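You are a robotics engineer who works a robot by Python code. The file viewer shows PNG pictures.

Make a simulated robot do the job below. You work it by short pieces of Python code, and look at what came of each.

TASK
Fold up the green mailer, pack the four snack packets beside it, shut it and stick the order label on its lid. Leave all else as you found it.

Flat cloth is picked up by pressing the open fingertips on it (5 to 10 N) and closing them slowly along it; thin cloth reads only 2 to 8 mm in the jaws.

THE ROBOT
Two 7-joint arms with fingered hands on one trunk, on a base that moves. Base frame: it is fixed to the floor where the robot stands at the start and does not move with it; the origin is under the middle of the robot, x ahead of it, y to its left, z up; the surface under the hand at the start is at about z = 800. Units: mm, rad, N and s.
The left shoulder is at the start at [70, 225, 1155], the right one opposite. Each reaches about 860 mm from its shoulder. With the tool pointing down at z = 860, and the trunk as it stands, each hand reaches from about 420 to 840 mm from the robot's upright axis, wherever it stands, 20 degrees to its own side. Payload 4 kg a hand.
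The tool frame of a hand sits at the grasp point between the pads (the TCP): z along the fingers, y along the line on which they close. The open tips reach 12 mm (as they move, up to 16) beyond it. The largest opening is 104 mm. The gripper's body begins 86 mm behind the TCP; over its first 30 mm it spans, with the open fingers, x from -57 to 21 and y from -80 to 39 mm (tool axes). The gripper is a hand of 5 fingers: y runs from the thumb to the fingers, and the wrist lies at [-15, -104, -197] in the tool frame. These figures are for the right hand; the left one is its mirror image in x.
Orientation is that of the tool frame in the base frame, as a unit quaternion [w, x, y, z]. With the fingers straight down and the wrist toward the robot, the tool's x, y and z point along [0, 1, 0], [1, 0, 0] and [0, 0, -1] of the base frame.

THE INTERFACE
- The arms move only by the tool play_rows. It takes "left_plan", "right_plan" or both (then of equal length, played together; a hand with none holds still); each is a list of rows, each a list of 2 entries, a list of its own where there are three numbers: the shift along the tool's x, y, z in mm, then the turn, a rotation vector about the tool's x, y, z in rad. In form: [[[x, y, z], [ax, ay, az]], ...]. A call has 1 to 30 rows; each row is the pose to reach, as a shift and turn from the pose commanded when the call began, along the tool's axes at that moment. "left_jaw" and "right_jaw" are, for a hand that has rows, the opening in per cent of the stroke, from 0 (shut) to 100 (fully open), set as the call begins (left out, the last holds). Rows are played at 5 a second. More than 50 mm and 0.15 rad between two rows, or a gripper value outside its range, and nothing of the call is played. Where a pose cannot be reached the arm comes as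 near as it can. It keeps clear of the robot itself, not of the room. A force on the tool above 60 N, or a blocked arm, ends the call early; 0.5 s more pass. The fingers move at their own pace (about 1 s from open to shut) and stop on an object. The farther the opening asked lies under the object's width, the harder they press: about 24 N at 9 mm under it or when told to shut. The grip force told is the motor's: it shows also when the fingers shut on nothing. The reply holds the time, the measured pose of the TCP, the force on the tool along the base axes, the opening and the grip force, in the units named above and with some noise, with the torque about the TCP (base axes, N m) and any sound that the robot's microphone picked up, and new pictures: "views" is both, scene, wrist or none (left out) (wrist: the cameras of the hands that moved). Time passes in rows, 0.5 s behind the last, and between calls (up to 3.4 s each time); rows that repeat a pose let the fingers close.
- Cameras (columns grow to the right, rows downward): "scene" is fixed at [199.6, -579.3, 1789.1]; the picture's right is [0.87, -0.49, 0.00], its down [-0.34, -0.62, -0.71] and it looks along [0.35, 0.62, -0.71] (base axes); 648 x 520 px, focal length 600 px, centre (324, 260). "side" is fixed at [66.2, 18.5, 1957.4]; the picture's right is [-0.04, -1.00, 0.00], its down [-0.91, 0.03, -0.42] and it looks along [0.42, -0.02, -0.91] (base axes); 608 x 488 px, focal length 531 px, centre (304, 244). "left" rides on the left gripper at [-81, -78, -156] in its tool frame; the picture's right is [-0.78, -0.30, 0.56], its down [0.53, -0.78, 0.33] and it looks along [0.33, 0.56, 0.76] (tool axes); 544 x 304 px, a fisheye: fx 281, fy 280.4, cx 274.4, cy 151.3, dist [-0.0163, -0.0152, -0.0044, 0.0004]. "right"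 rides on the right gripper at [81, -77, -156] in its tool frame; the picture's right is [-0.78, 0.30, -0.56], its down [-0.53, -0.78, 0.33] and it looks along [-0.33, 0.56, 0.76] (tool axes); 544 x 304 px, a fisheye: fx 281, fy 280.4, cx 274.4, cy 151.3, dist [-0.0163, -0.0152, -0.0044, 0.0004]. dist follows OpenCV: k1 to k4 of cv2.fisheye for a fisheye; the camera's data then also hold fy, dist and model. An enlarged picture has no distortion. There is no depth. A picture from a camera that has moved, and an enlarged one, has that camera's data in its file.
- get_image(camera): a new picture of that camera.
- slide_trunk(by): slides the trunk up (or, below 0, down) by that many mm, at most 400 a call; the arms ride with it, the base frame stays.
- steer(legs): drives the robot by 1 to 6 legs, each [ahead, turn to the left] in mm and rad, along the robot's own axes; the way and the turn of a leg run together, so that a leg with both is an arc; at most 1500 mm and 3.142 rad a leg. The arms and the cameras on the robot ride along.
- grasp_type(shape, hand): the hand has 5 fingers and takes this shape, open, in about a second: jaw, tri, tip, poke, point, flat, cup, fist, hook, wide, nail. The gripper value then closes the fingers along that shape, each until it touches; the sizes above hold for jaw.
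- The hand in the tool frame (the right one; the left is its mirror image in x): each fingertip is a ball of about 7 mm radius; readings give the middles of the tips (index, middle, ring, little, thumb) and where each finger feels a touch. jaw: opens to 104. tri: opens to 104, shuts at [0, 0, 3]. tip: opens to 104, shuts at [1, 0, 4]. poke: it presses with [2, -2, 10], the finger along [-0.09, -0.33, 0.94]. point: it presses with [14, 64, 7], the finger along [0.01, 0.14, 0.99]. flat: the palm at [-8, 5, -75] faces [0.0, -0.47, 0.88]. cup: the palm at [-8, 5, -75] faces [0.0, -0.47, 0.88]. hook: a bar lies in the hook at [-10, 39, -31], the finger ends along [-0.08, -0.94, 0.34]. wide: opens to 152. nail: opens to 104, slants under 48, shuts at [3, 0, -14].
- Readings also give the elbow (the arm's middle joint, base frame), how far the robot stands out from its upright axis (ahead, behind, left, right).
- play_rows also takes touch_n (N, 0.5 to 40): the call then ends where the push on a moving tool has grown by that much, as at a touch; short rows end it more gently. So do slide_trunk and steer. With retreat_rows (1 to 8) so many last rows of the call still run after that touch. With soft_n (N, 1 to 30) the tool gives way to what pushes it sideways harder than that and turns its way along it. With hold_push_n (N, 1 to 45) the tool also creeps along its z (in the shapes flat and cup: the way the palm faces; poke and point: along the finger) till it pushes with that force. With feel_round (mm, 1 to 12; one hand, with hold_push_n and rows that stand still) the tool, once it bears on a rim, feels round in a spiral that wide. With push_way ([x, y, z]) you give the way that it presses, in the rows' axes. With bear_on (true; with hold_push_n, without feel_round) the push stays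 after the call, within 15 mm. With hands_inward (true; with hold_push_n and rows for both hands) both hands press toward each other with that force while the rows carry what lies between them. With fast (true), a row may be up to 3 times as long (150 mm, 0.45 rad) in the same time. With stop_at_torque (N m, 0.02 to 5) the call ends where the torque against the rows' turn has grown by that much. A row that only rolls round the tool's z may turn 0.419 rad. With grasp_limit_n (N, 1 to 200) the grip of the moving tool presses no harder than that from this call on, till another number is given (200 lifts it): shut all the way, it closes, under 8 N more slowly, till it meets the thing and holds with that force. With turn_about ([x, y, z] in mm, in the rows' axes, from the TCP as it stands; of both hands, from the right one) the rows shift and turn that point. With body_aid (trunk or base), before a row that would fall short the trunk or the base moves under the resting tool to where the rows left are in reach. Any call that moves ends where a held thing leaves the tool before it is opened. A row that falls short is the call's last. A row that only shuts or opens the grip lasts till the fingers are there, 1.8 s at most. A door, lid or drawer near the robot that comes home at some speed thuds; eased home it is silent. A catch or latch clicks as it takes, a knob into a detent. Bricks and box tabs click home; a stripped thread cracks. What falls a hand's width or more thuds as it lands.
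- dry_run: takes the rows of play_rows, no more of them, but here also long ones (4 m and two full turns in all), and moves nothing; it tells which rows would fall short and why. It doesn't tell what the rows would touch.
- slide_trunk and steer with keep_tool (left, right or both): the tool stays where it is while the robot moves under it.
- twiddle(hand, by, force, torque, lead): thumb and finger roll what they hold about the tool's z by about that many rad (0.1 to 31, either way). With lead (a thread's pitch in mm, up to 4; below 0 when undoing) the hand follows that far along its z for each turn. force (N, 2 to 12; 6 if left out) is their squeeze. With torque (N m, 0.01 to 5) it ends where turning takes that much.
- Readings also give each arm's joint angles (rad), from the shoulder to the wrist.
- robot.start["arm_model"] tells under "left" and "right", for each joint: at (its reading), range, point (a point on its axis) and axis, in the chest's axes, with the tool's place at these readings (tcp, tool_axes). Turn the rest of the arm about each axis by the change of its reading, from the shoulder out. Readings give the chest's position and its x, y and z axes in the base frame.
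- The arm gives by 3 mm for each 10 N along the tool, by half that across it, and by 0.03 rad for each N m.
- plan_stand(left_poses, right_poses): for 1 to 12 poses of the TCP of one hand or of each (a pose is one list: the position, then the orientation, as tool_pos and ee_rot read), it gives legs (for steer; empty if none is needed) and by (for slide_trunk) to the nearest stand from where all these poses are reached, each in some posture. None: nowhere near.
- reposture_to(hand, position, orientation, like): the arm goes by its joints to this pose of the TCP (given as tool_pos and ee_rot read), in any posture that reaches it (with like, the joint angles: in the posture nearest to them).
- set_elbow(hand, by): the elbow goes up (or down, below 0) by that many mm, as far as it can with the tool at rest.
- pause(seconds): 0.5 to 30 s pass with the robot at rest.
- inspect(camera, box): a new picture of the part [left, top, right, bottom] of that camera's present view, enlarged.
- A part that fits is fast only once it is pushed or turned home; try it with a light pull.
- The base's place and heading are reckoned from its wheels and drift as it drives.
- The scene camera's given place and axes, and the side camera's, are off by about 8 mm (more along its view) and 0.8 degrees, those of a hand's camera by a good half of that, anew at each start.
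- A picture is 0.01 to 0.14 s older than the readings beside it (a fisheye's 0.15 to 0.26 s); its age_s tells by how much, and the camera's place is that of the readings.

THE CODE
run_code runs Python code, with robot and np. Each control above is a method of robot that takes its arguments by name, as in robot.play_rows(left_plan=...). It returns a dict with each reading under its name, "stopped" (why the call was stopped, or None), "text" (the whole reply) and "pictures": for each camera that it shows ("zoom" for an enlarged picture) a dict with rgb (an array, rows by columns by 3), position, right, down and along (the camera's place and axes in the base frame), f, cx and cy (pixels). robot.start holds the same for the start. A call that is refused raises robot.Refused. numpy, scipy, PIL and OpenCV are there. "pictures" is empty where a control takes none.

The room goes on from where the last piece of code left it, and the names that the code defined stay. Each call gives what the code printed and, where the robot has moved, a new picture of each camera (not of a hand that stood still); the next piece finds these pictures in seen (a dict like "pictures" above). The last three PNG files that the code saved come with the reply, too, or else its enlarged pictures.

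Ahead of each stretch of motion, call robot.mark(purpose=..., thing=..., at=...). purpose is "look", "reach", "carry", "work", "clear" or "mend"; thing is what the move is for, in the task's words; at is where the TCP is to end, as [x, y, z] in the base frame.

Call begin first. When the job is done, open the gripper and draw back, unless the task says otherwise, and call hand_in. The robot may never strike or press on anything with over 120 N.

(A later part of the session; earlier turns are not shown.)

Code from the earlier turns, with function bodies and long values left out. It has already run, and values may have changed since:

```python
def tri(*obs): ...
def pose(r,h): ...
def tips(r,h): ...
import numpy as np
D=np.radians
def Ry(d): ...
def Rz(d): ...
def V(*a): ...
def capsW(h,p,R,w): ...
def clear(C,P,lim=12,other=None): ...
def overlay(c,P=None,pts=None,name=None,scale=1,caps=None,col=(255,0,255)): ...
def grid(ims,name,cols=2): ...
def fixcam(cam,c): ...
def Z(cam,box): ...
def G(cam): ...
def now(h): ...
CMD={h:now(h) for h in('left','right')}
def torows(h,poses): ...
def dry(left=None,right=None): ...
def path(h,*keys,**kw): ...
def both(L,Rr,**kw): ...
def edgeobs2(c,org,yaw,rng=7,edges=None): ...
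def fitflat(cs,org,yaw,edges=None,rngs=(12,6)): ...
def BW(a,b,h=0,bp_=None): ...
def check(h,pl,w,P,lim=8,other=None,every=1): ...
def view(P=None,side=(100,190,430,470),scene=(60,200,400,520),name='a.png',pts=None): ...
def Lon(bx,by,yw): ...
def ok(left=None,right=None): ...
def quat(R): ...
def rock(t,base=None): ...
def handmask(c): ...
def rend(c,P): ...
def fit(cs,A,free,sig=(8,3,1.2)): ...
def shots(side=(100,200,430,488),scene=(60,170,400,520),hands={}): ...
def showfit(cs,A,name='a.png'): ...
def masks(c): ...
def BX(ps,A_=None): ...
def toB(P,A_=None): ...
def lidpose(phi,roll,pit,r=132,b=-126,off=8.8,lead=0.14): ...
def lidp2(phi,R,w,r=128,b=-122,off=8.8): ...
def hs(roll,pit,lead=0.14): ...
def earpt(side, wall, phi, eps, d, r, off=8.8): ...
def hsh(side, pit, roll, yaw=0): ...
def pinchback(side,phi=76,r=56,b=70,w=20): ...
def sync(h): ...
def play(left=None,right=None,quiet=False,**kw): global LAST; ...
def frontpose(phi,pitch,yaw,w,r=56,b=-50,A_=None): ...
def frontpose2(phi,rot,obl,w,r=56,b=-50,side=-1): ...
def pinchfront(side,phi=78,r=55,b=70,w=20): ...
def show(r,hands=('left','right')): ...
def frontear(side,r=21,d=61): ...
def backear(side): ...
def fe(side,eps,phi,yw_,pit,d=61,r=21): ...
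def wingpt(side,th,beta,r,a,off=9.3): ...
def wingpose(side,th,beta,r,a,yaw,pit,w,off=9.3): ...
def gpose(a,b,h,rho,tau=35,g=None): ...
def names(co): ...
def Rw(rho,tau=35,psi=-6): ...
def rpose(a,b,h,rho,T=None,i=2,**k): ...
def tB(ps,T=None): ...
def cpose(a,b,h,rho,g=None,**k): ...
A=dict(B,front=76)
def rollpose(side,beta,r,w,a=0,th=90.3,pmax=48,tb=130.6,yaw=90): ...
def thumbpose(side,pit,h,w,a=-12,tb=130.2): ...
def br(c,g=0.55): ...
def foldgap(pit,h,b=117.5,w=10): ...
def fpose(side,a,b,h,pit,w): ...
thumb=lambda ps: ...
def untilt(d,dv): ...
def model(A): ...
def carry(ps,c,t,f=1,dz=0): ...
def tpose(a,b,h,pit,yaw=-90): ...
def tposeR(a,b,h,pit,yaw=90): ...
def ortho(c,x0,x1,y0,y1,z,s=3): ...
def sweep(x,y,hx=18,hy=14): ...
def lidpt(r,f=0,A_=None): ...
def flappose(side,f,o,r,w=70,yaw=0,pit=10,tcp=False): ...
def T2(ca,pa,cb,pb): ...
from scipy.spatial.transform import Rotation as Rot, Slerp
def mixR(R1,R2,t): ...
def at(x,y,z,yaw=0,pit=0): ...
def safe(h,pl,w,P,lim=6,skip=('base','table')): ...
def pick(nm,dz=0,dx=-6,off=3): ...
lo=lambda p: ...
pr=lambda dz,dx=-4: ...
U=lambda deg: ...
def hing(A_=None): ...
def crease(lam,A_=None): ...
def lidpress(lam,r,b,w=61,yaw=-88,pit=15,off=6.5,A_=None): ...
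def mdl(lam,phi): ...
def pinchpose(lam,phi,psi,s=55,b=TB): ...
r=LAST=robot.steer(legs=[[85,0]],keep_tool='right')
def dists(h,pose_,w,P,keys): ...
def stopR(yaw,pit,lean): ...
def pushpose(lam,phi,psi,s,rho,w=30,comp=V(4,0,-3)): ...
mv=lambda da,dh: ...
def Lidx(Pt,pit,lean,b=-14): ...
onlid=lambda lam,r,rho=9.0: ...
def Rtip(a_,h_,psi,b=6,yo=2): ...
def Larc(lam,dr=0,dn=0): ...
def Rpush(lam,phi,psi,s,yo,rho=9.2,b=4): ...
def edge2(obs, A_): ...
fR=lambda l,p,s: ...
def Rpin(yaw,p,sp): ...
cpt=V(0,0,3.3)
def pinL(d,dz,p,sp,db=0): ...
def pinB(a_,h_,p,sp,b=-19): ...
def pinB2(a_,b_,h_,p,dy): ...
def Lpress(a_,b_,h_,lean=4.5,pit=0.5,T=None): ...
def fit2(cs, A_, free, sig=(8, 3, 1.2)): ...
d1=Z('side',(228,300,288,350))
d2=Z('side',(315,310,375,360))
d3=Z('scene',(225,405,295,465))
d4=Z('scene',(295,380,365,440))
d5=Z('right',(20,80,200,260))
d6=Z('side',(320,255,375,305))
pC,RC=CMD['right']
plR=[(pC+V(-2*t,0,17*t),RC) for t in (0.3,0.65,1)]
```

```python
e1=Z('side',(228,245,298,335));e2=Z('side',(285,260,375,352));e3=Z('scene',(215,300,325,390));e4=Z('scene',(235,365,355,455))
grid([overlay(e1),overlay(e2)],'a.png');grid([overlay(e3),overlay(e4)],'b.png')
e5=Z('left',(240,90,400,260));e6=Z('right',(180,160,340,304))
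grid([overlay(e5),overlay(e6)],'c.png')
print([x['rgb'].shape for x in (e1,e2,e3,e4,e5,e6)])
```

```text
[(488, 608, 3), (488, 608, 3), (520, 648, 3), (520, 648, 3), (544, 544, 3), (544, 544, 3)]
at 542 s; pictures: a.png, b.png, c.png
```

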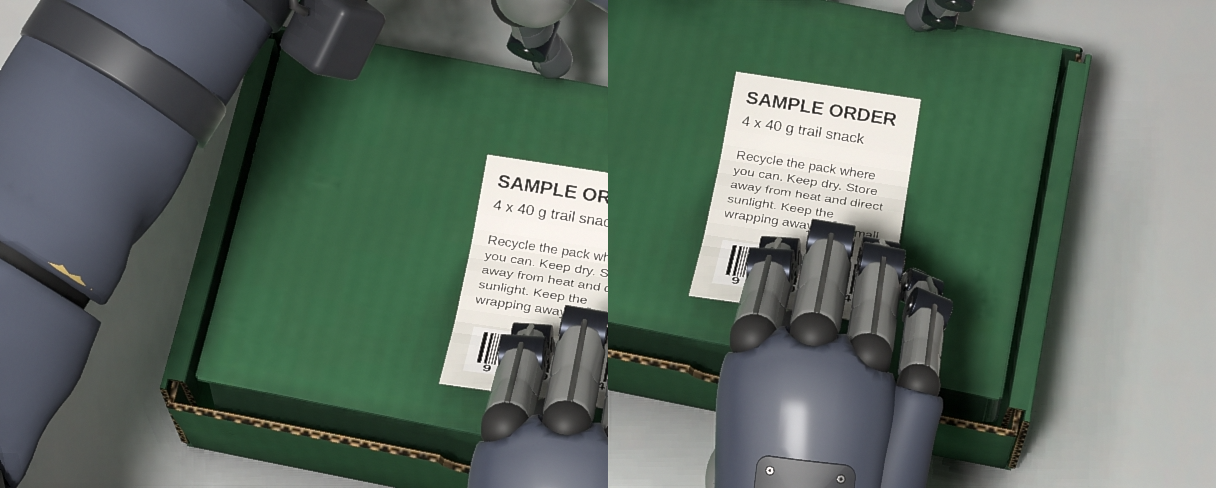

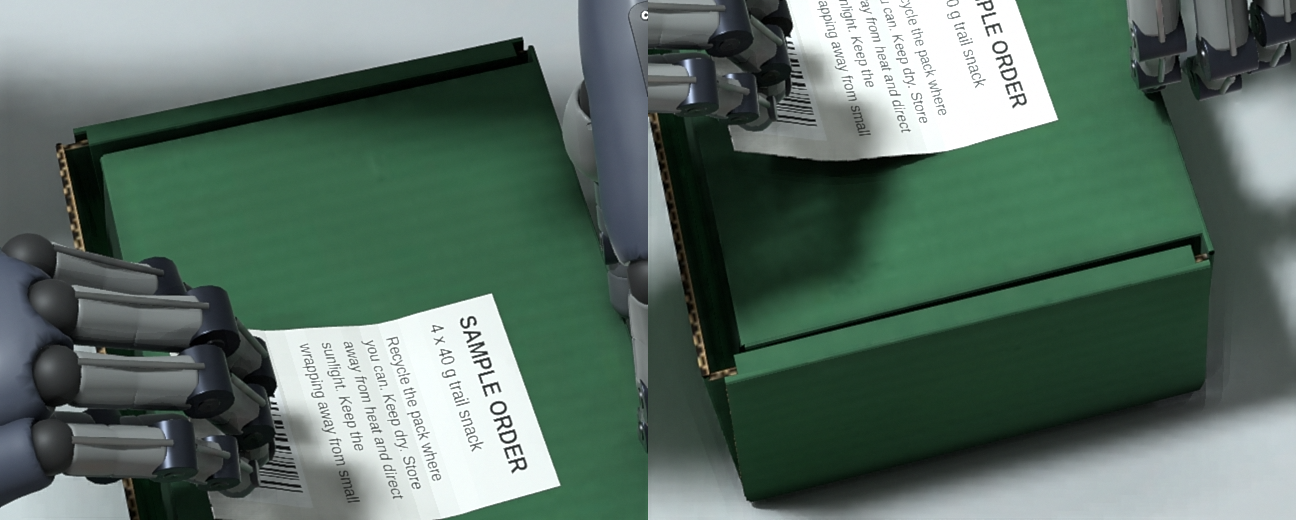

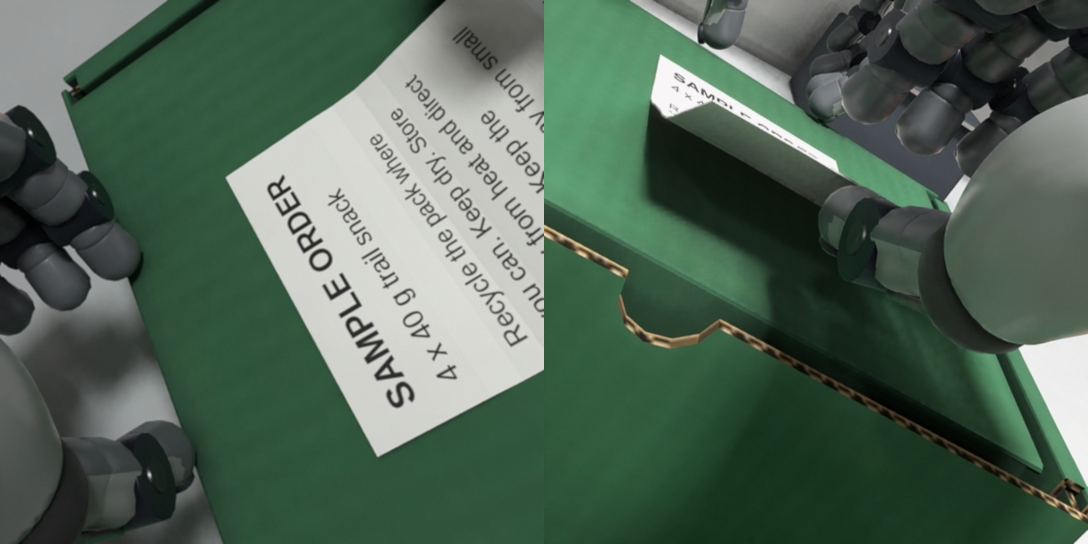

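```python
Q={}
obs={'lidFL':[(e1,(197,378)),(e3,(101,156))],'lidFR':[(e2,(1002-608,397)),(e4,(741-648,346))],
'lidBR':[(e2,(1063-608,47)),(e4,(1199-648,234))],'backR':[(e2,(1082-608,47)),(e4,(1214-648,252))],
'labFL':[(e2,(736-608,71)),(e3,(492,294))],'labFR':[(e2,(921-608,99)),(e4,(1058-648,120))],
'labNL':[(e2,(689-608,295)),(e6,(711-544,101))],
'wallL':[(e1,(166,402)),(e3,(58,146))],'wallR':[(e2,(1017-608,434)),(e4,(703-648,375))],
'sideFL':[(e1,(161,388)),(e3,(74,129))],'sideFR':[(e2,(1029-608,421)),(e4,(725-648,378))],'sideBR':[(e2,(1092-608,56)),(e4,(1211-648,260))]}
for k,o in obs.items():
    Q[k],er=tri(*o);print(k,Q[k].round(1),er.round(1))
ub=Q['lidFL']-Q['lidFR'];ub[2]=0;ub/=np.linalg.norm(ub);yw=np.degrees(np.arctan2(-ub[0],ub[1]));print('yaw',yw)
ua=V(ub[1],-ub[0],0)
o=(Q['sideFL']+Q['sideFR'])/2+ua*77.5;print('centre',o)
A4=dict(A);A4.update(x=o[0],y=o[1],yaw=yw)
for k in Q: print(k,toB(Q[k],A4).round(1))
print('R',toB(tips(LAST,'right'),A4).round(1));print('L',toB(tips(LAST,'left'),A4).round(1))
```

```text
lidFL [412.4 137.7 879.4] [0.2 0.2]
lidFR [359.7 -75.9 882. ] [0.4 0.4]
lidBR [ 503.7 -111.4  883.5] [0.8 0.8]
backR [ 504.2 -119.2  882.9] [0.3 0.3]
labFL [499.5  22.5 882.3] [0.4 0.4]
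labFR [484.2 -52.1 882.9] [0.2 0.2]
labNL [396.8  44.3 912.5] [0.8 0.8]
wallL [402.5 149.5 878.8] [1.1 1.1]
wallR [344.8 -80.3 883.9] [0.1 0.1]
sideFL [408.5 151.4 881.1] [0.1 0.1]
sideFR [349.7 -85.2 884.9] [0.3 0.3]
sideBR [ 500.2 -122.6  885. ] [0.7 0.7]
yaw -13.860975137265607
centre [454.38  14.53 882.98]
lidFL [-70.3 109.6  77.7]
lidFR [ -70.3 -110.5   80.3]
lidBR [  78.1 -110.5   81.8]
backR [  80.4 -117.9   81.2]
labFL [41.9 18.5 80.6]
labFR [ 44.9 -57.5  81.2]
labNL [-63.   15.1 110.8]
wallL [-82.7 118.6  77.1]
wallR [ -83.7 -118.4   82.2]
sideFL [-77.3 121.9  79.4]
sideFR [ -77.7 -121.9   83.2]
sideBR [  77.4 -122.2   83.3]
R [[-46.8 -18.  125.8]
 [-45.7 -35.  126.5]
 [-46.7 -52.8 130.4]
 [-53.5 -69.  140. ]
 [-67.4 -26.4 105.6]]
L [[ 78.6 -49.8  87.4]
 [ 96.2 -50.4  87.9]
 [111.8 -49.5  90.8]
 [128.  -52.5 102.6]
 [ 85.4   2.4  87.7]]
at 542 s; pictures: none, as the robot has not moved
```

```python
A.update(x=A4['x'],y=A4['y'],yaw=A4['yaw'],back=88.3,lid=92.4,front=85,tuck=88)
Rb=Rz(A['yaw']);PB=model(A);PALL={k:v for k,v in PB.items() if k in('lid','front','back','outL','outR','stripR','stripL')}
print(toB(PB['lid']).round(1),toB(PB['front']).round(1))
tg=pinB2(-48.5,-23,110.5,58,2.3)
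pC,RC=CMD['right']
th=V(0,-14.4,2.9)
t0=pC+RC@th;t1=tg[0]+tg[1]@th
plR=[]
for t in (0.2,0.45,0.7,0.9,1):
    R=mixR(RC,tg[1],t);plR.append((t0+(t1-t0)*t-R@th,R))
pL,RL=CMD['left']
hold=Lpress(8,64,89.5,-1.3,0)
plL=path('left',(pL+V(-2,3,16),RL),Lpress(45,22,110,-1.3,0),Lpress(12,60,102,-1.3,0),hold,step=24)
for i,(p,R) in enumerate(plL): print(toB(p).round(),clear(capsW('left',p,R,38),PALL,6,capsW('right',*plR[min(i,4)],14)),clear(capsW('left',p,R,38),{},25,capsW('right',*plR[min(i,4)],14)))
for p,R in plR: print(toB(p+R@th).round(1),clear(capsW('right',p,R,14),PALL,12))
print(clear(capsW('left',*hold,38),{},30,capsW('right',*pinB2(-15,-23,170,58,2.3),0)))
ok(plL,plR)
```

```text
[[  78.8 -110.    78.5]
 [ -70.2 -110.    76.6]
 [ -70.2  110.    76.6]
 [  78.8  110.    78.5]] [[ -76.5 -118.     0. ]
 [ -83.3 -118.    77.2]
 [ -83.3  118.    77.2]
 [ -76.5  118.     0. ]]
[ 79. -25. 103.] [] []
[ 72. -16. 109.] [] []
[ 56.   5. 113.] [] []
[ 38.  28. 113.] [] []
[ 20.  48. 110.] [] []
[ 11.  59. 106.] [] []
[ 7. 63. 93.] ['lid:m3 3'] []
[-64.4 -24.8 105. ] []
[-61.9 -24.3 103. ] []
[-59.4 -23.9 100.9] []
[-57.5 -23.5  99.3] []
[-56.5 -23.4  98.5] []
['HAND i1-i3 32']
7 rows: in reach
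at 542 s; pictures: scene, side
```

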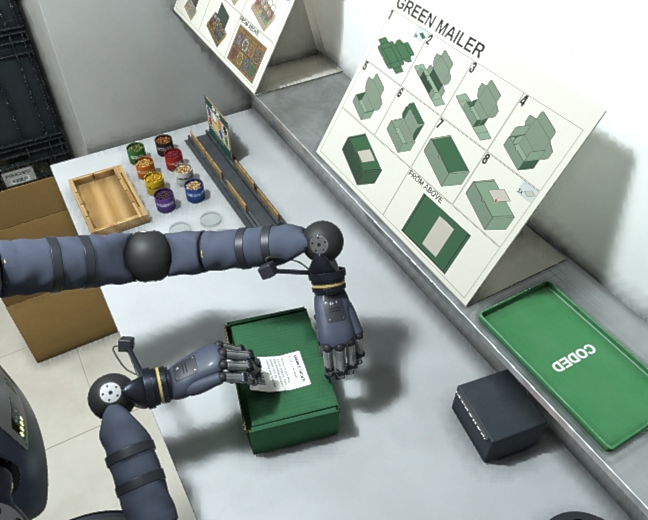

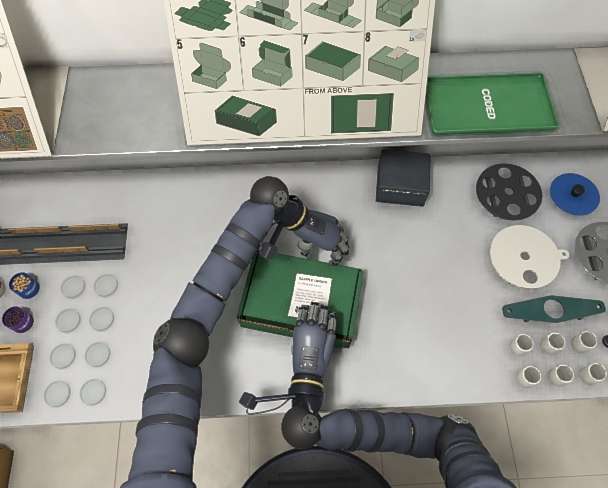

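```python
robot.mark(purpose='mend',thing='order label',at=[float(x) for x in plR[-1][0]])
r=play(plL,plR)
r=play([CMD['left']]*3,None,hold_push_n=8,bear_on=True)
print('R',toB(tips(LAST,'right')).round(1));print('L',toB(tips(LAST,'left')).round(1))
c1=Z('side',(230,220,380,350));c2=Z('scene',(215,300,365,450));c3=Z('right',(170,130,340,300));c4=Z('left',(230,0,480,250))
grid([overlay(c1),overlay(c2)],'a.png');grid([overlay(c3),overlay(c4)],'b.png')
```

```text
left cmd-plan [0. 0. 0.] act-cmd [ 4.55  0.22 -3.43]
right cmd-plan [0. 0. 0.] act-cmd [-0.87 -0.03 -0.63]
t 544.6 stopped None
left [480.4  74.6 891.3] F [-0.3 -0.5  2.1] M [0.08, -0.02, -0.01] w 35.8 g 0.1 q [ 1.01  0.39 -0.8   1.33  1.51 -1.63 -1.06]
right [398.1   3.9 913.3] F [ 0.7  0.  -0.1] M [0.0, 0.0, -0.01] w 13.7 g 0.2 q [ 0.46  0.27 -1.39  2.04 -1.15 -1.58  1.39]
left_touch: [-, -, -, -, [-3.3, -29.6, 11.0]] | stops so far: 2, the hardest at 66 N
left cmd-plan [-0.55  0.22 -4.93] act-cmd [ 4.2 -0.4  2.2]
t 545.6 stopped None
left [479.5  74.2 892. ] F [-0.9  0.   8.2] M [0.1, -0.01, 0.01] w 36.2 g 0.0 q [ 1.01  0.39 -0.8   1.33  1.51 -1.62 -1.07]
right [397.9   3.5 913.2] F [0.  0.1 0.2] M [0.0, -0.04, -0.02] w 13.7 g 0.0 q [ 0.46  0.27 -1.39  2.04 -1.15 -1.58  1.39]
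left_mean force: [0.01, 0.13, 5.49] | left_still pressing with: 8 | left_touch: [-, [14.6, 23.1, 11.9], -, -, [-3.5, -30.8, 12.3]] | right_mean force: [0.06, 0.19, -0.03] | stops so far: 2, the hardest at 66 N
R [[-41.5 -16.6 120.8]
 [-39.1 -33.5 120.1]
 [-39.3 -51.6 122.2]
 [-46.2 -69.2 129.1]
 [-57.9 -24.4  96.7]]
L [[  5.   38.6  86.7]
 [ 21.2  38.6  85.9]
 [ 36.6  38.6  89.8]
 [ 52.7  35.4 101.7]
 [  9.8  91.2  87.4]]
at 546 s; pictures: scene, right, left, side, a.png, b.png
```

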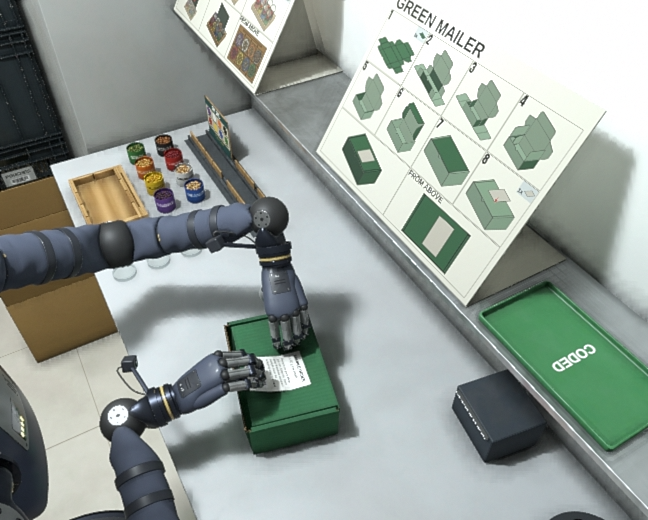

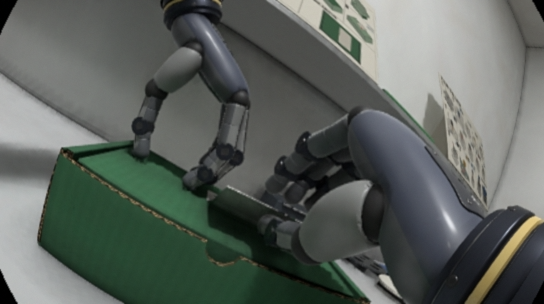

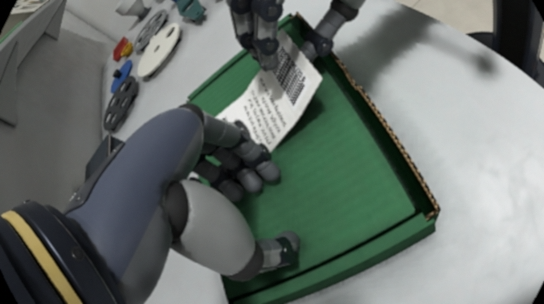

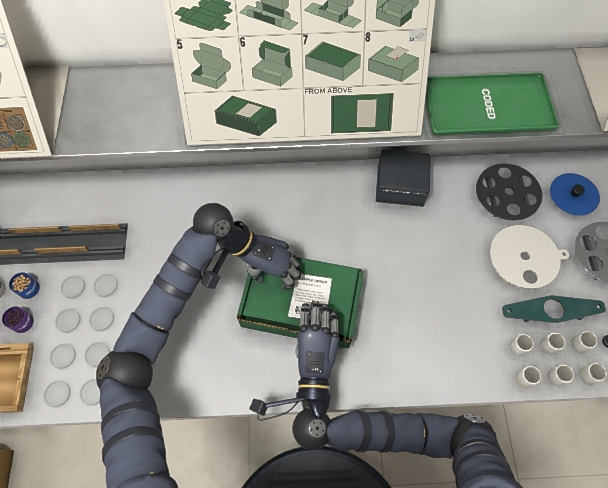

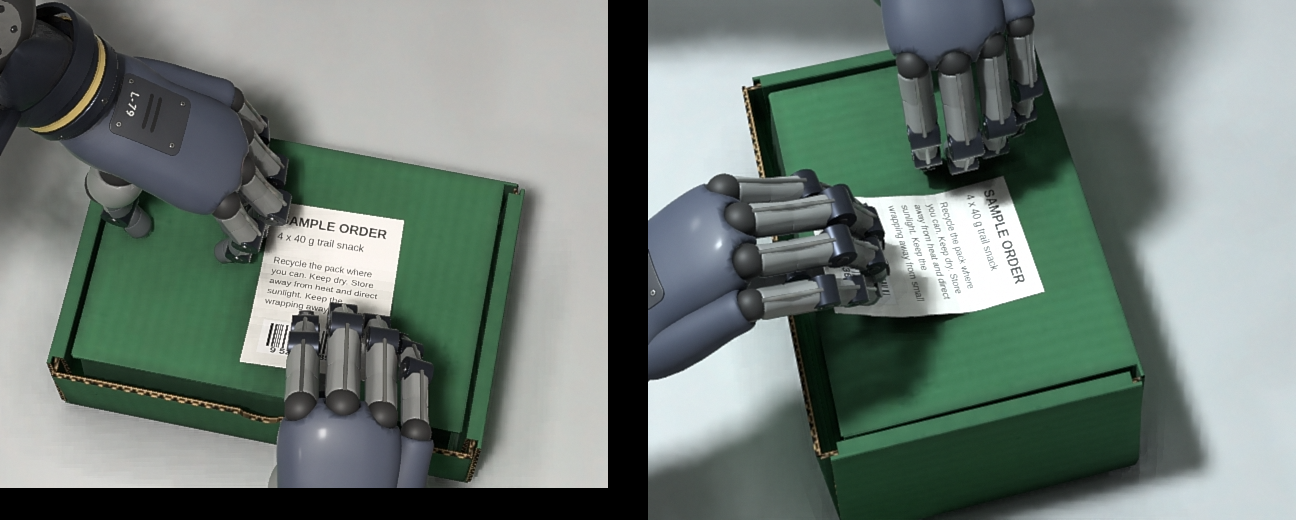

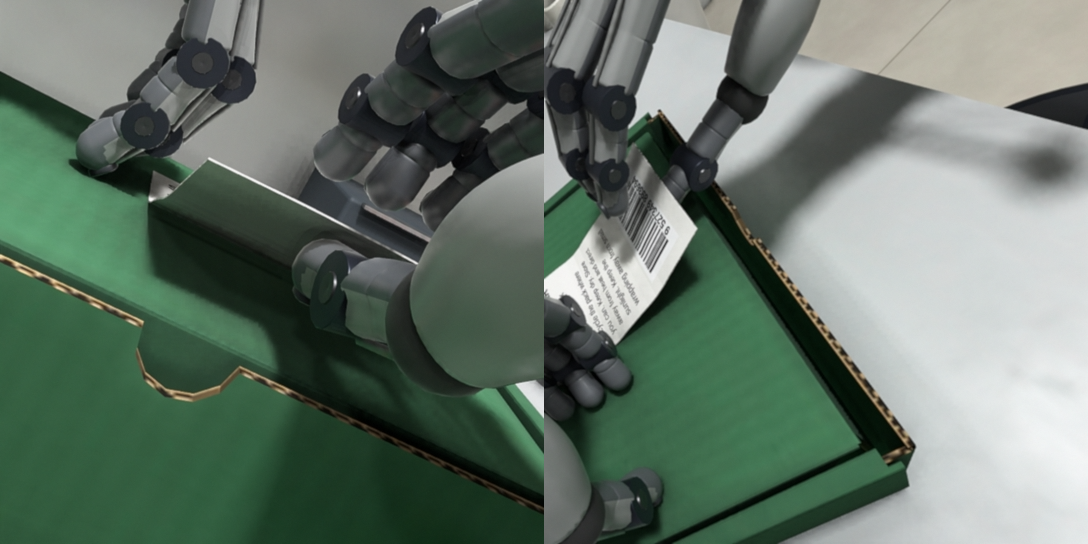

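```python
robot.mark(purpose='mend',thing='order label',at=[float(x) for x in pinB2(-12,-22,174,58,2.3)[0]])
r=play(None,[CMD['right']]*3,right_jaw=0,grasp_limit_n=12)
print(LAST['right_touch'],LAST['right_gripper_force'])
if LAST['right_gripper_force']>8:
    plR=[pinB2(a_,-22.5,h_,58,2.3) for a_,h_ in [(-42,120),(-34,129),(-28,137),(-25,143),(-22,149),(-19,156),(-16,164),(-12,174)]]
    if ok(None,plR):
        r=play(None,plR,touch_n=6)
pc,Rc=pose(LAST,'right');print(toB(pc+Rc@cpt).round(1))
c1=Z('side',(230,220,380,350));c2=Z('scene',(215,280,375,450));c3=Z('right',(150,130,330,304));c4=Z('left',(150,0,400,250))
grid([overlay(c1),overlay(c2)],'a.png');grid([overlay(c3),overlay(c4)],'b.png')
```

```text
right cmd-plan [-0.05 -0.5   0.3 ] act-cmd [-1.25 -0.15 -0.9 ]
t 547.5 stopped stopped in row 1 (left hand): the held thing left the tool; the commanded pose is now the measured one
left [479.2  75.  890.8] F [-1.  -1.4 10.3] M [0.04, 0.01, 0.07] w 37.1 g 0.1 q [ 1.    0.39 -0.8   1.33  1.51 -1.62 -1.07]
right [397.8   3.4 913.3] F [ 1.1 -0.1 -0.2] M [0.06, 0.01, -0.06] w 0.0 g 11.7 q [ 0.46  0.27 -1.39  2.04 -1.15 -1.58  1.39]
left_mean force: [-0.49, -0.73, 7.47] | left_still pressing with: 8 | left_touch: [[-10.3, 27.1, 12.0], [14.5, 23.0, 10.8], -, -, [-4.7, -28.7, 11.9]] | right_mean force: [0.2, -0.07, 0.1] | right_touch: [[6.1, -1.3, 4.4], [-11.7, -0.7, 1.9], -, -, [0.0, -1.6, 3.8]] | stops so far: 2, the hardest at 66 N
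[[6.1, -1.3, 4.4], [-11.7, -0.7, 1.9], None, None, [0.0, -1.6, 3.8]] 11.7
8 rows: in reach
right cmd-plan [0. 0. 0.] act-cmd [-0.83  0.33  0.17]
t 551.2 stopped None
left [478.7  75.4 891.2] F [-1.4 -1.7  7.8] M [-0.1, 0.01, -0.05] w 36.8 g 0.1 q [ 1.    0.39 -0.8   1.33  1.51 -1.62 -1.07]
right [433.7  -4.  977.6] F [ 0.2 -0.6 -0.3] M [0.03, -0.01, 0.0] w 0.0 g 11.8 q [ 0.56  0.26 -1.26  2.12 -0.99 -1.56  1.24]
left_still pressing with: 8 | left_touch: [-, [15.1, 24.4, 11.5], -, -, [-4.0, -29.6, 12.0]] | right_touch: [[6.1, -1.1, 3.6], [-11.2, 1.3, 2.4], -, -, [-0.4, -1.3, 4.0]] | stops so far: 2, the hardest at 66 N
[-12.9 -22.4 174.2]
at 551 s; pictures: scene, right, left, side, a.png, b.png
```

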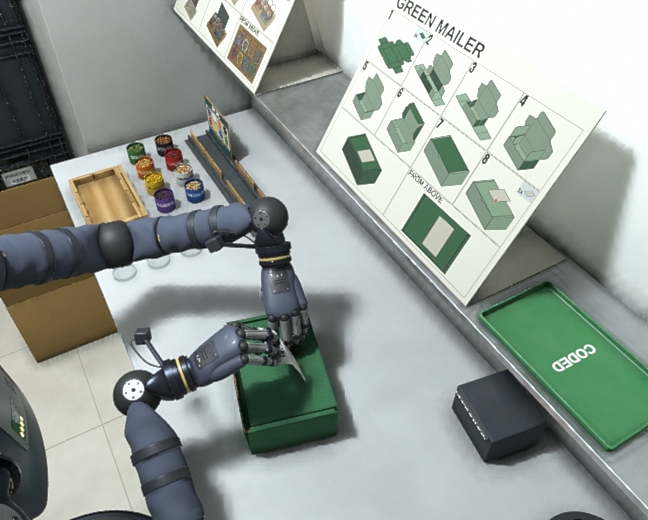

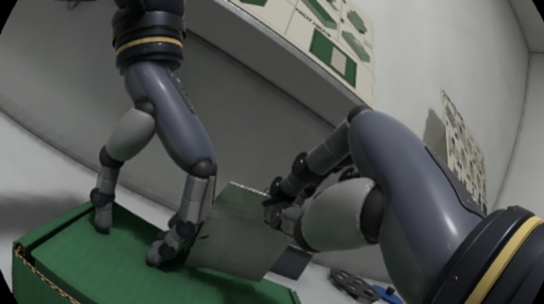

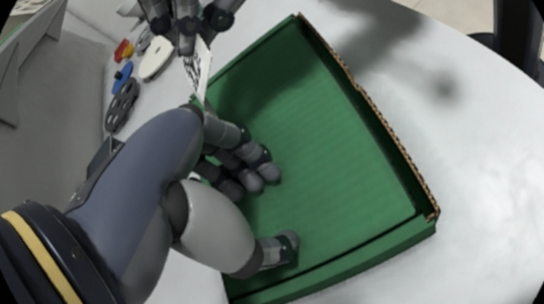

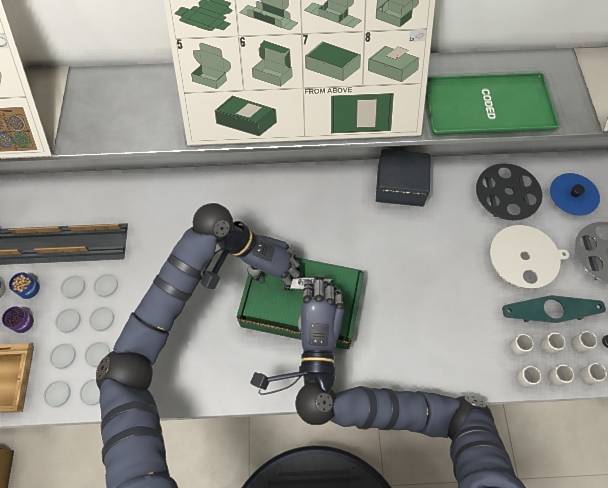

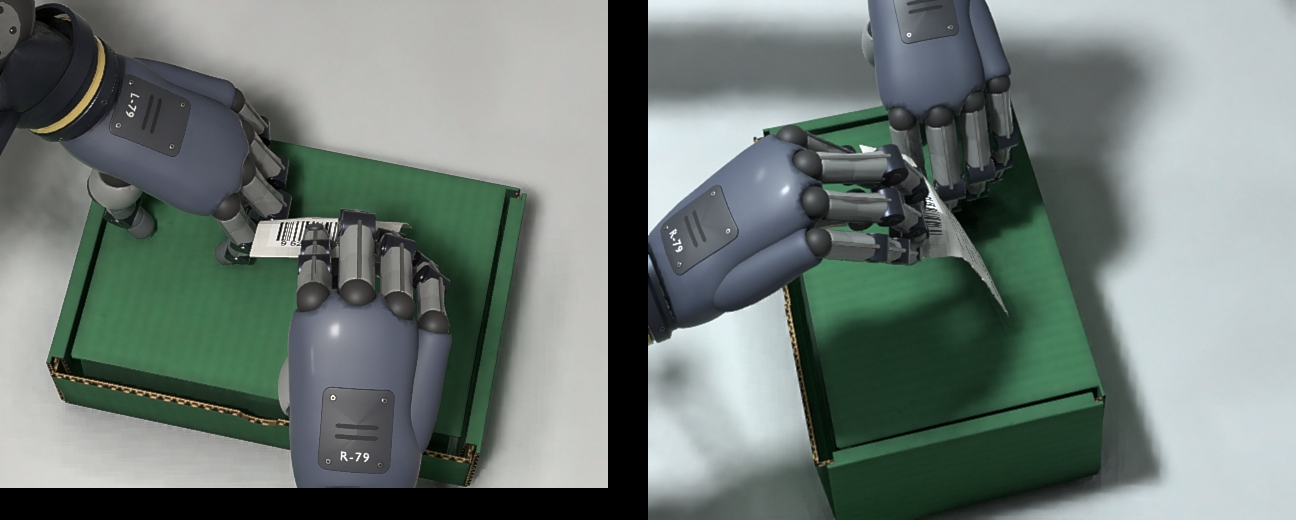

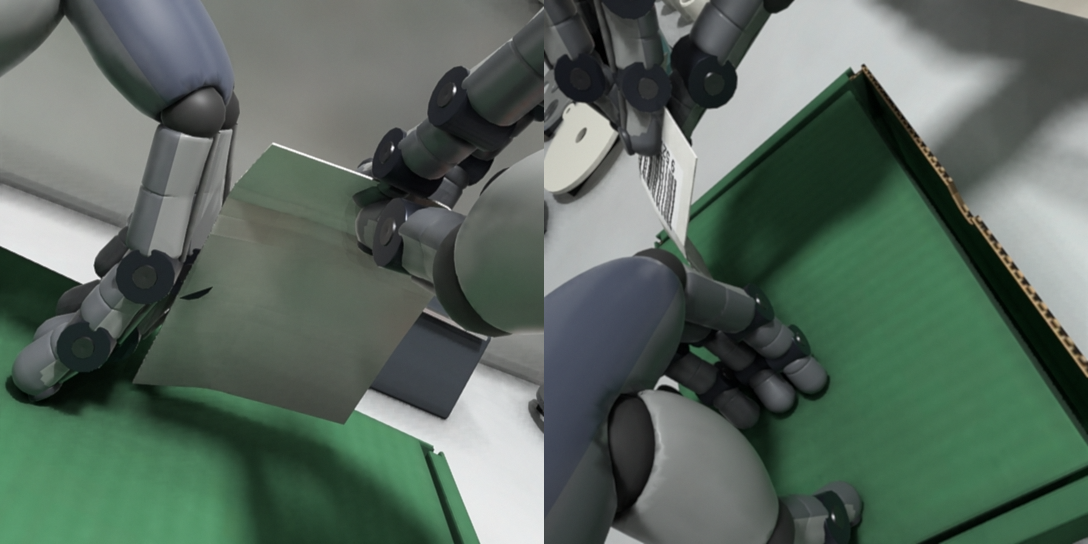

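```python
sync('left')
pL,RL=CMD['left'];print(toB(pL))
w2=Lpress(40,85,135,-1.3,0)
plL=path('left',(pL+Rb@V(1,5,12),RL),(pL+Rb@V(10,20,30),RL),w2,step=16)
ov=pinB2(-5,-20,184,60,2.3)
pC,RC=CMD['right'];n=len(plL)
plR=[(pC+(ov[0]-pC)*V(t**2,t**2,min(1,2*t)),mixR(RC,ov[1],t)) for t in np.linspace(0,1,n+1)[1:]]
if ok(plL,plR):
    robot.mark(purpose='mend',thing='order label',at=[float(x) for x in plR[-1][0]])
    r=play(plL,plR)
    pc,Rc=pose(LAST,'right');print(toB(pc+Rc@cpt).round(1))
    c1=Z('side',(230,220,380,350));c2=Z('scene',(215,280,375,450));c3=Z('right',(150,130,330,304));c4=Z('left',(150,0,400,250))
    grid([overlay(c1),overlay(c2)],'a.png');grid([overlay(c3),overlay(c4)],'b.png')
```

```text
[ 5.9  63.22 88.  ]
5 rows: in reach
left cmd-plan [0. 0. 0.] act-cmd [ 0.05 -0.81  0.57]
right cmd-plan [0. 0. 0.] act-cmd [ 0.43 -0.73  0.57]
t 553.5 stopped None
left [512.   86.3 940.8] F [-0.2 -0.2 -0.7] M [-0.02, -0.01, -0.03] w 37.8 g 0.0 q [ 1.14  0.34 -0.78  1.17  1.53 -1.71 -1.11]
right [442.3  -4.3 987.9] F [-0.3  0.7 -0.3] M [0.0, -0.02, 0.0] w 0.0 g 11.5 q [ 0.58  0.25 -1.26  2.11 -1.   -1.54  1.24]
right_touch: [[5.7, -1.0, 3.1], [-10.6, 1.0, 1.7], -, -, [0.4, -0.9, 2.4]] | stops so far: 2, the hardest at 66 N
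[ -4.4 -20.6 184.5]
at 553 s; pictures: scene, right, left, side, a.png, b.png
```

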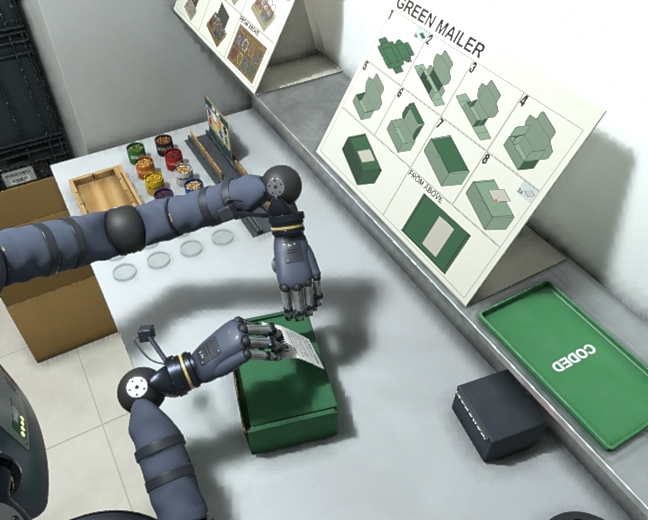

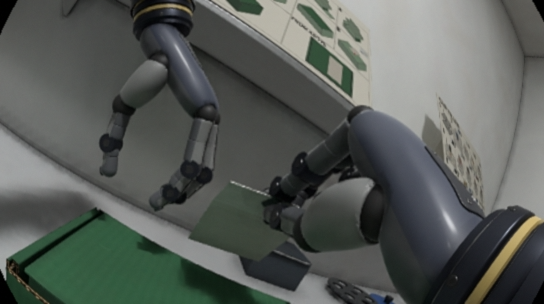

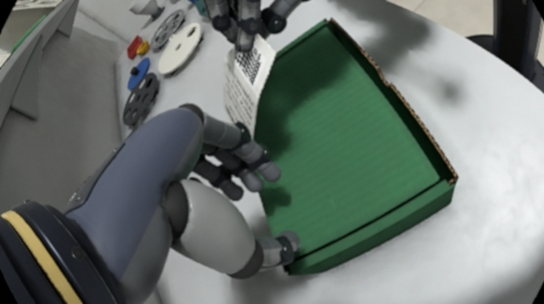

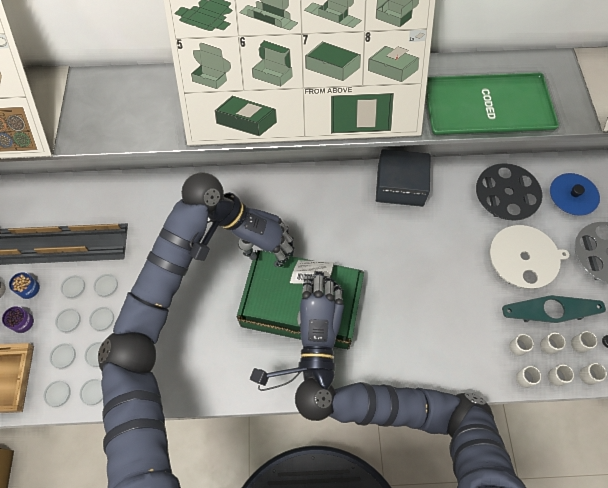

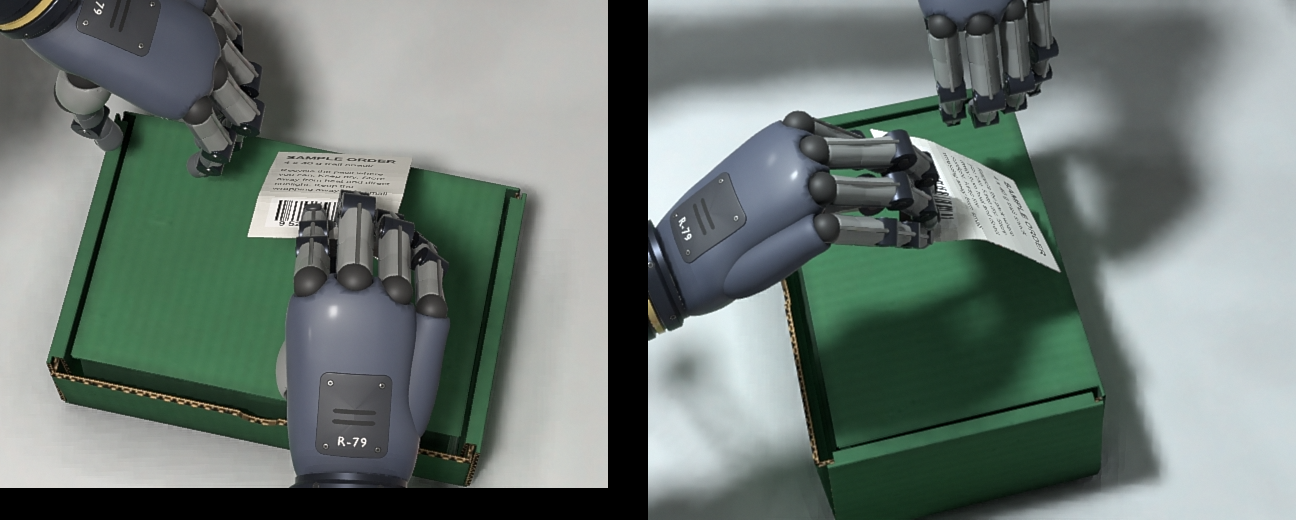

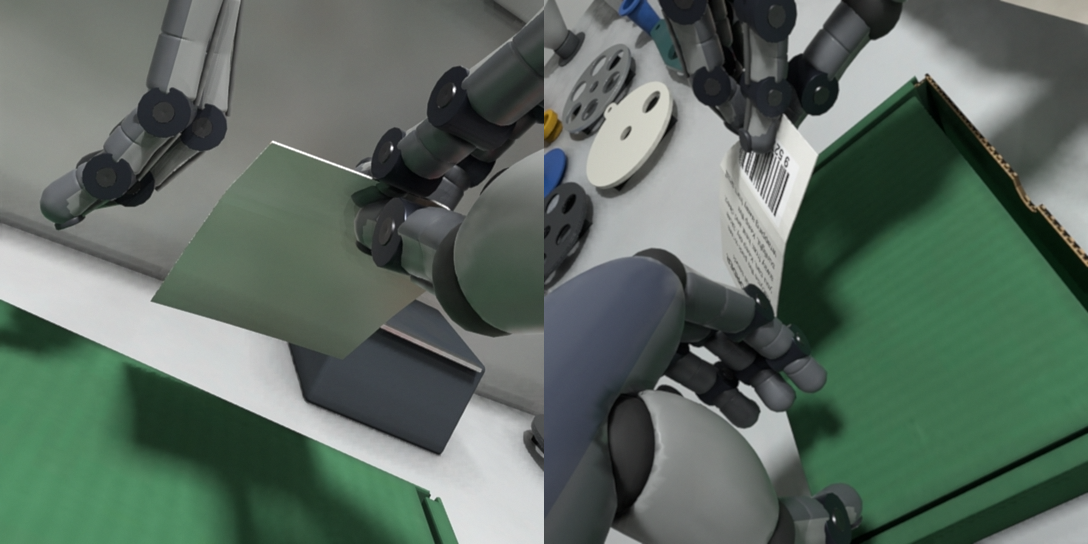

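```python
pc,Rc=pose(LAST,'right');C=pc+Rc@cpt
print('pinch',toB(C).round(1))
K={}
for n,o in [('fl',[(c1,(277,152)),(c2,(1008-648,176)),(c3,(151,301))]),('fr',[(c1,(411,157)),(c2,(1061-648,273)),(c3,(345,357))]),('nl',[(c1,(248,236)),(c3,(273,141)),(c4,(817-544,154)),(c2,(870-648,129))])]:
    x=tri(*o);K[n]=x[0];print(n,toB(x[0]).round(1),x[1].round(1),toB(tri(*o[:2])[0]).round(1))
e=toB(K['fl'])-toB(K['fr']);print('far edge',e.round(1),np.degrees(np.arctan2(-e[0],e[1])),np.degrees(np.arctan2(e[2],e[1])))
print(np.linalg.norm((K['fl']+K['fr'])/2-C),np.linalg.norm(K['fl']-K['nl']))
```

```text
pinch [ -4.4 -20.6 184.5]
fl [ 58.4  20.  110.5] [1.5 2.  2.1] [ 57.5  19.1 115.1]
fr [ 69.4 -55.8 115.9] [0.6 0.7 0.3] [ 69.7 -55.4 114.7]
nl [-21.5  16.9 186.2] [0.8 1.3 1.  0.6] [-20.2  17.  184.8]
far edge [-11.1  75.8  -5.4] 8.317920887704226 -4.083868409862476
98.83351239370418 110.134818962271
at 553 s; pictures: none, as the robot has not moved
```

```python
pC,RC=CMD['right'];Rb=Rz(A['yaw'])
dRot=Rot.from_rotvec(Rb@V(D(3.0),0,D(-7.8))).as_matrix();RN=dRot@RC
arc=[(-6,173,0.5),(-7,161,1),(-7.5,152,1),(-13,144,1),(-20,136,1),(-27,125,1),(-32,113,1),(-34.3,107,1),(-35.2,104,1)]
plR=[]
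for a_,h_,t in arc:
    R=mixR(RC,RN,t);plR.append((BX((V(a_,-20+2*t,h_),np.eye(3)))[0]-R@cpt,R))
hov=Lpress(41,-19,114,-1.3,0)
plL=[CMD['left']]*3+path('left',Lpress(43,35,132,-1.3,0),hov,n=7)
for i in range(len(plL)):
    j=min(i,len(plR)-1)
    print(i,toB(plL[i][0]).round(),clear(capsW('right',*plR[j],0),PALL,12),clear(capsW('left',*plL[i],39),{},25,capsW('right',*plR[j],0)))
if ok(plL,plR):
    robot.mark(purpose='mend',thing='order label',at=[float(x) for x in plR[-1][0]])
    r=play(plL,plR)
    c1=Z('side',(230,220,380,350));c2=Z('scene',(215,300,365,450));c3=Z('right',(130,70,360,300));c4=Z('left',(180,60,420,300))
    LT={'t':np.array([BX((V(a_,b_,80.5),np.eye(3)))[0] for a_,b_ in[(61,19),(61,-57),(-53,-57),(-53,19)]])}
    grid([overlay(c1,LT),overlay(c2,LT)],'a.png');grid([overlay(c3,LT),overlay(c4,LT)],'b.png')
    pc,Rc=pose(LAST,'right');print(toB(pc+Rc@cpt).round(1),toB(tips(LAST,'left')).round(1),toB(tips(LAST,'right')).round(1))
```

```text
0 [ 39.  84. 139.] [] []
1 [ 39.  84. 139.] [] []
2 [ 39.  84. 139.] [] []
3 [ 40.  73. 138.] [] []
4 [ 41.  59. 138.] [] []
5 [ 41.  41. 136.] [] []
6 [ 42.  21. 133.] [] []
7 [ 41.   3. 128.] [] []
8 [ 40. -10. 122.] ['lid:t2 10'] []
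9 [ 40. -20. 118.] ['lid:t2 10'] []
10 rows: in reach
left cmd-plan [0. 0. 0.] act-cmd [ 1.6  -1.39  1.97]
right cmd-plan [0. 0. 0.] act-cmd [-0.14 -0.61  0.19]
t 555.9 stopped None
left [489.6 -15.5 921.2] F [-0.5  0.1 -0.6] M [0.01, -0.02, -0.02] w 37.8 g 0.0 q [ 1.11  0.17 -0.84  1.2   1.45 -1.6  -0.97]
right [412.9   5.3 907.5] F [0.3 0.3 0.4] M [0.0, 0.0, 0.02] w 0.0 g 12.3 q [ 0.45  0.18 -1.37  1.89 -1.24 -1.66  1.47]
right_touch: [[4.5, -1.8, 3.9], [-11.3, -0.2, 1.0], -, -, [0.5, -0.3, 2.3]] | stops so far: 2, the hardest at 66 N
[-35.2 -18.6 104.2] [[ 36.2 -46.1 115.9]
 [ 52.  -46.7 115.3]
 [ 67.9 -46.1 118.7]
 [ 84.1 -49.4 130.5]
 [ 41.2   6.7 116.7]] [[-33.6 -13.  107.8]
 [-33.7 -29.8 107.6]
 [-36.6 -47.  103.1]
 [-46.2 -62.6 107.8]
 [-38.2 -17.6  99.4]]
at 556 s; pictures: scene, right, left, side, a.png, b.png
```

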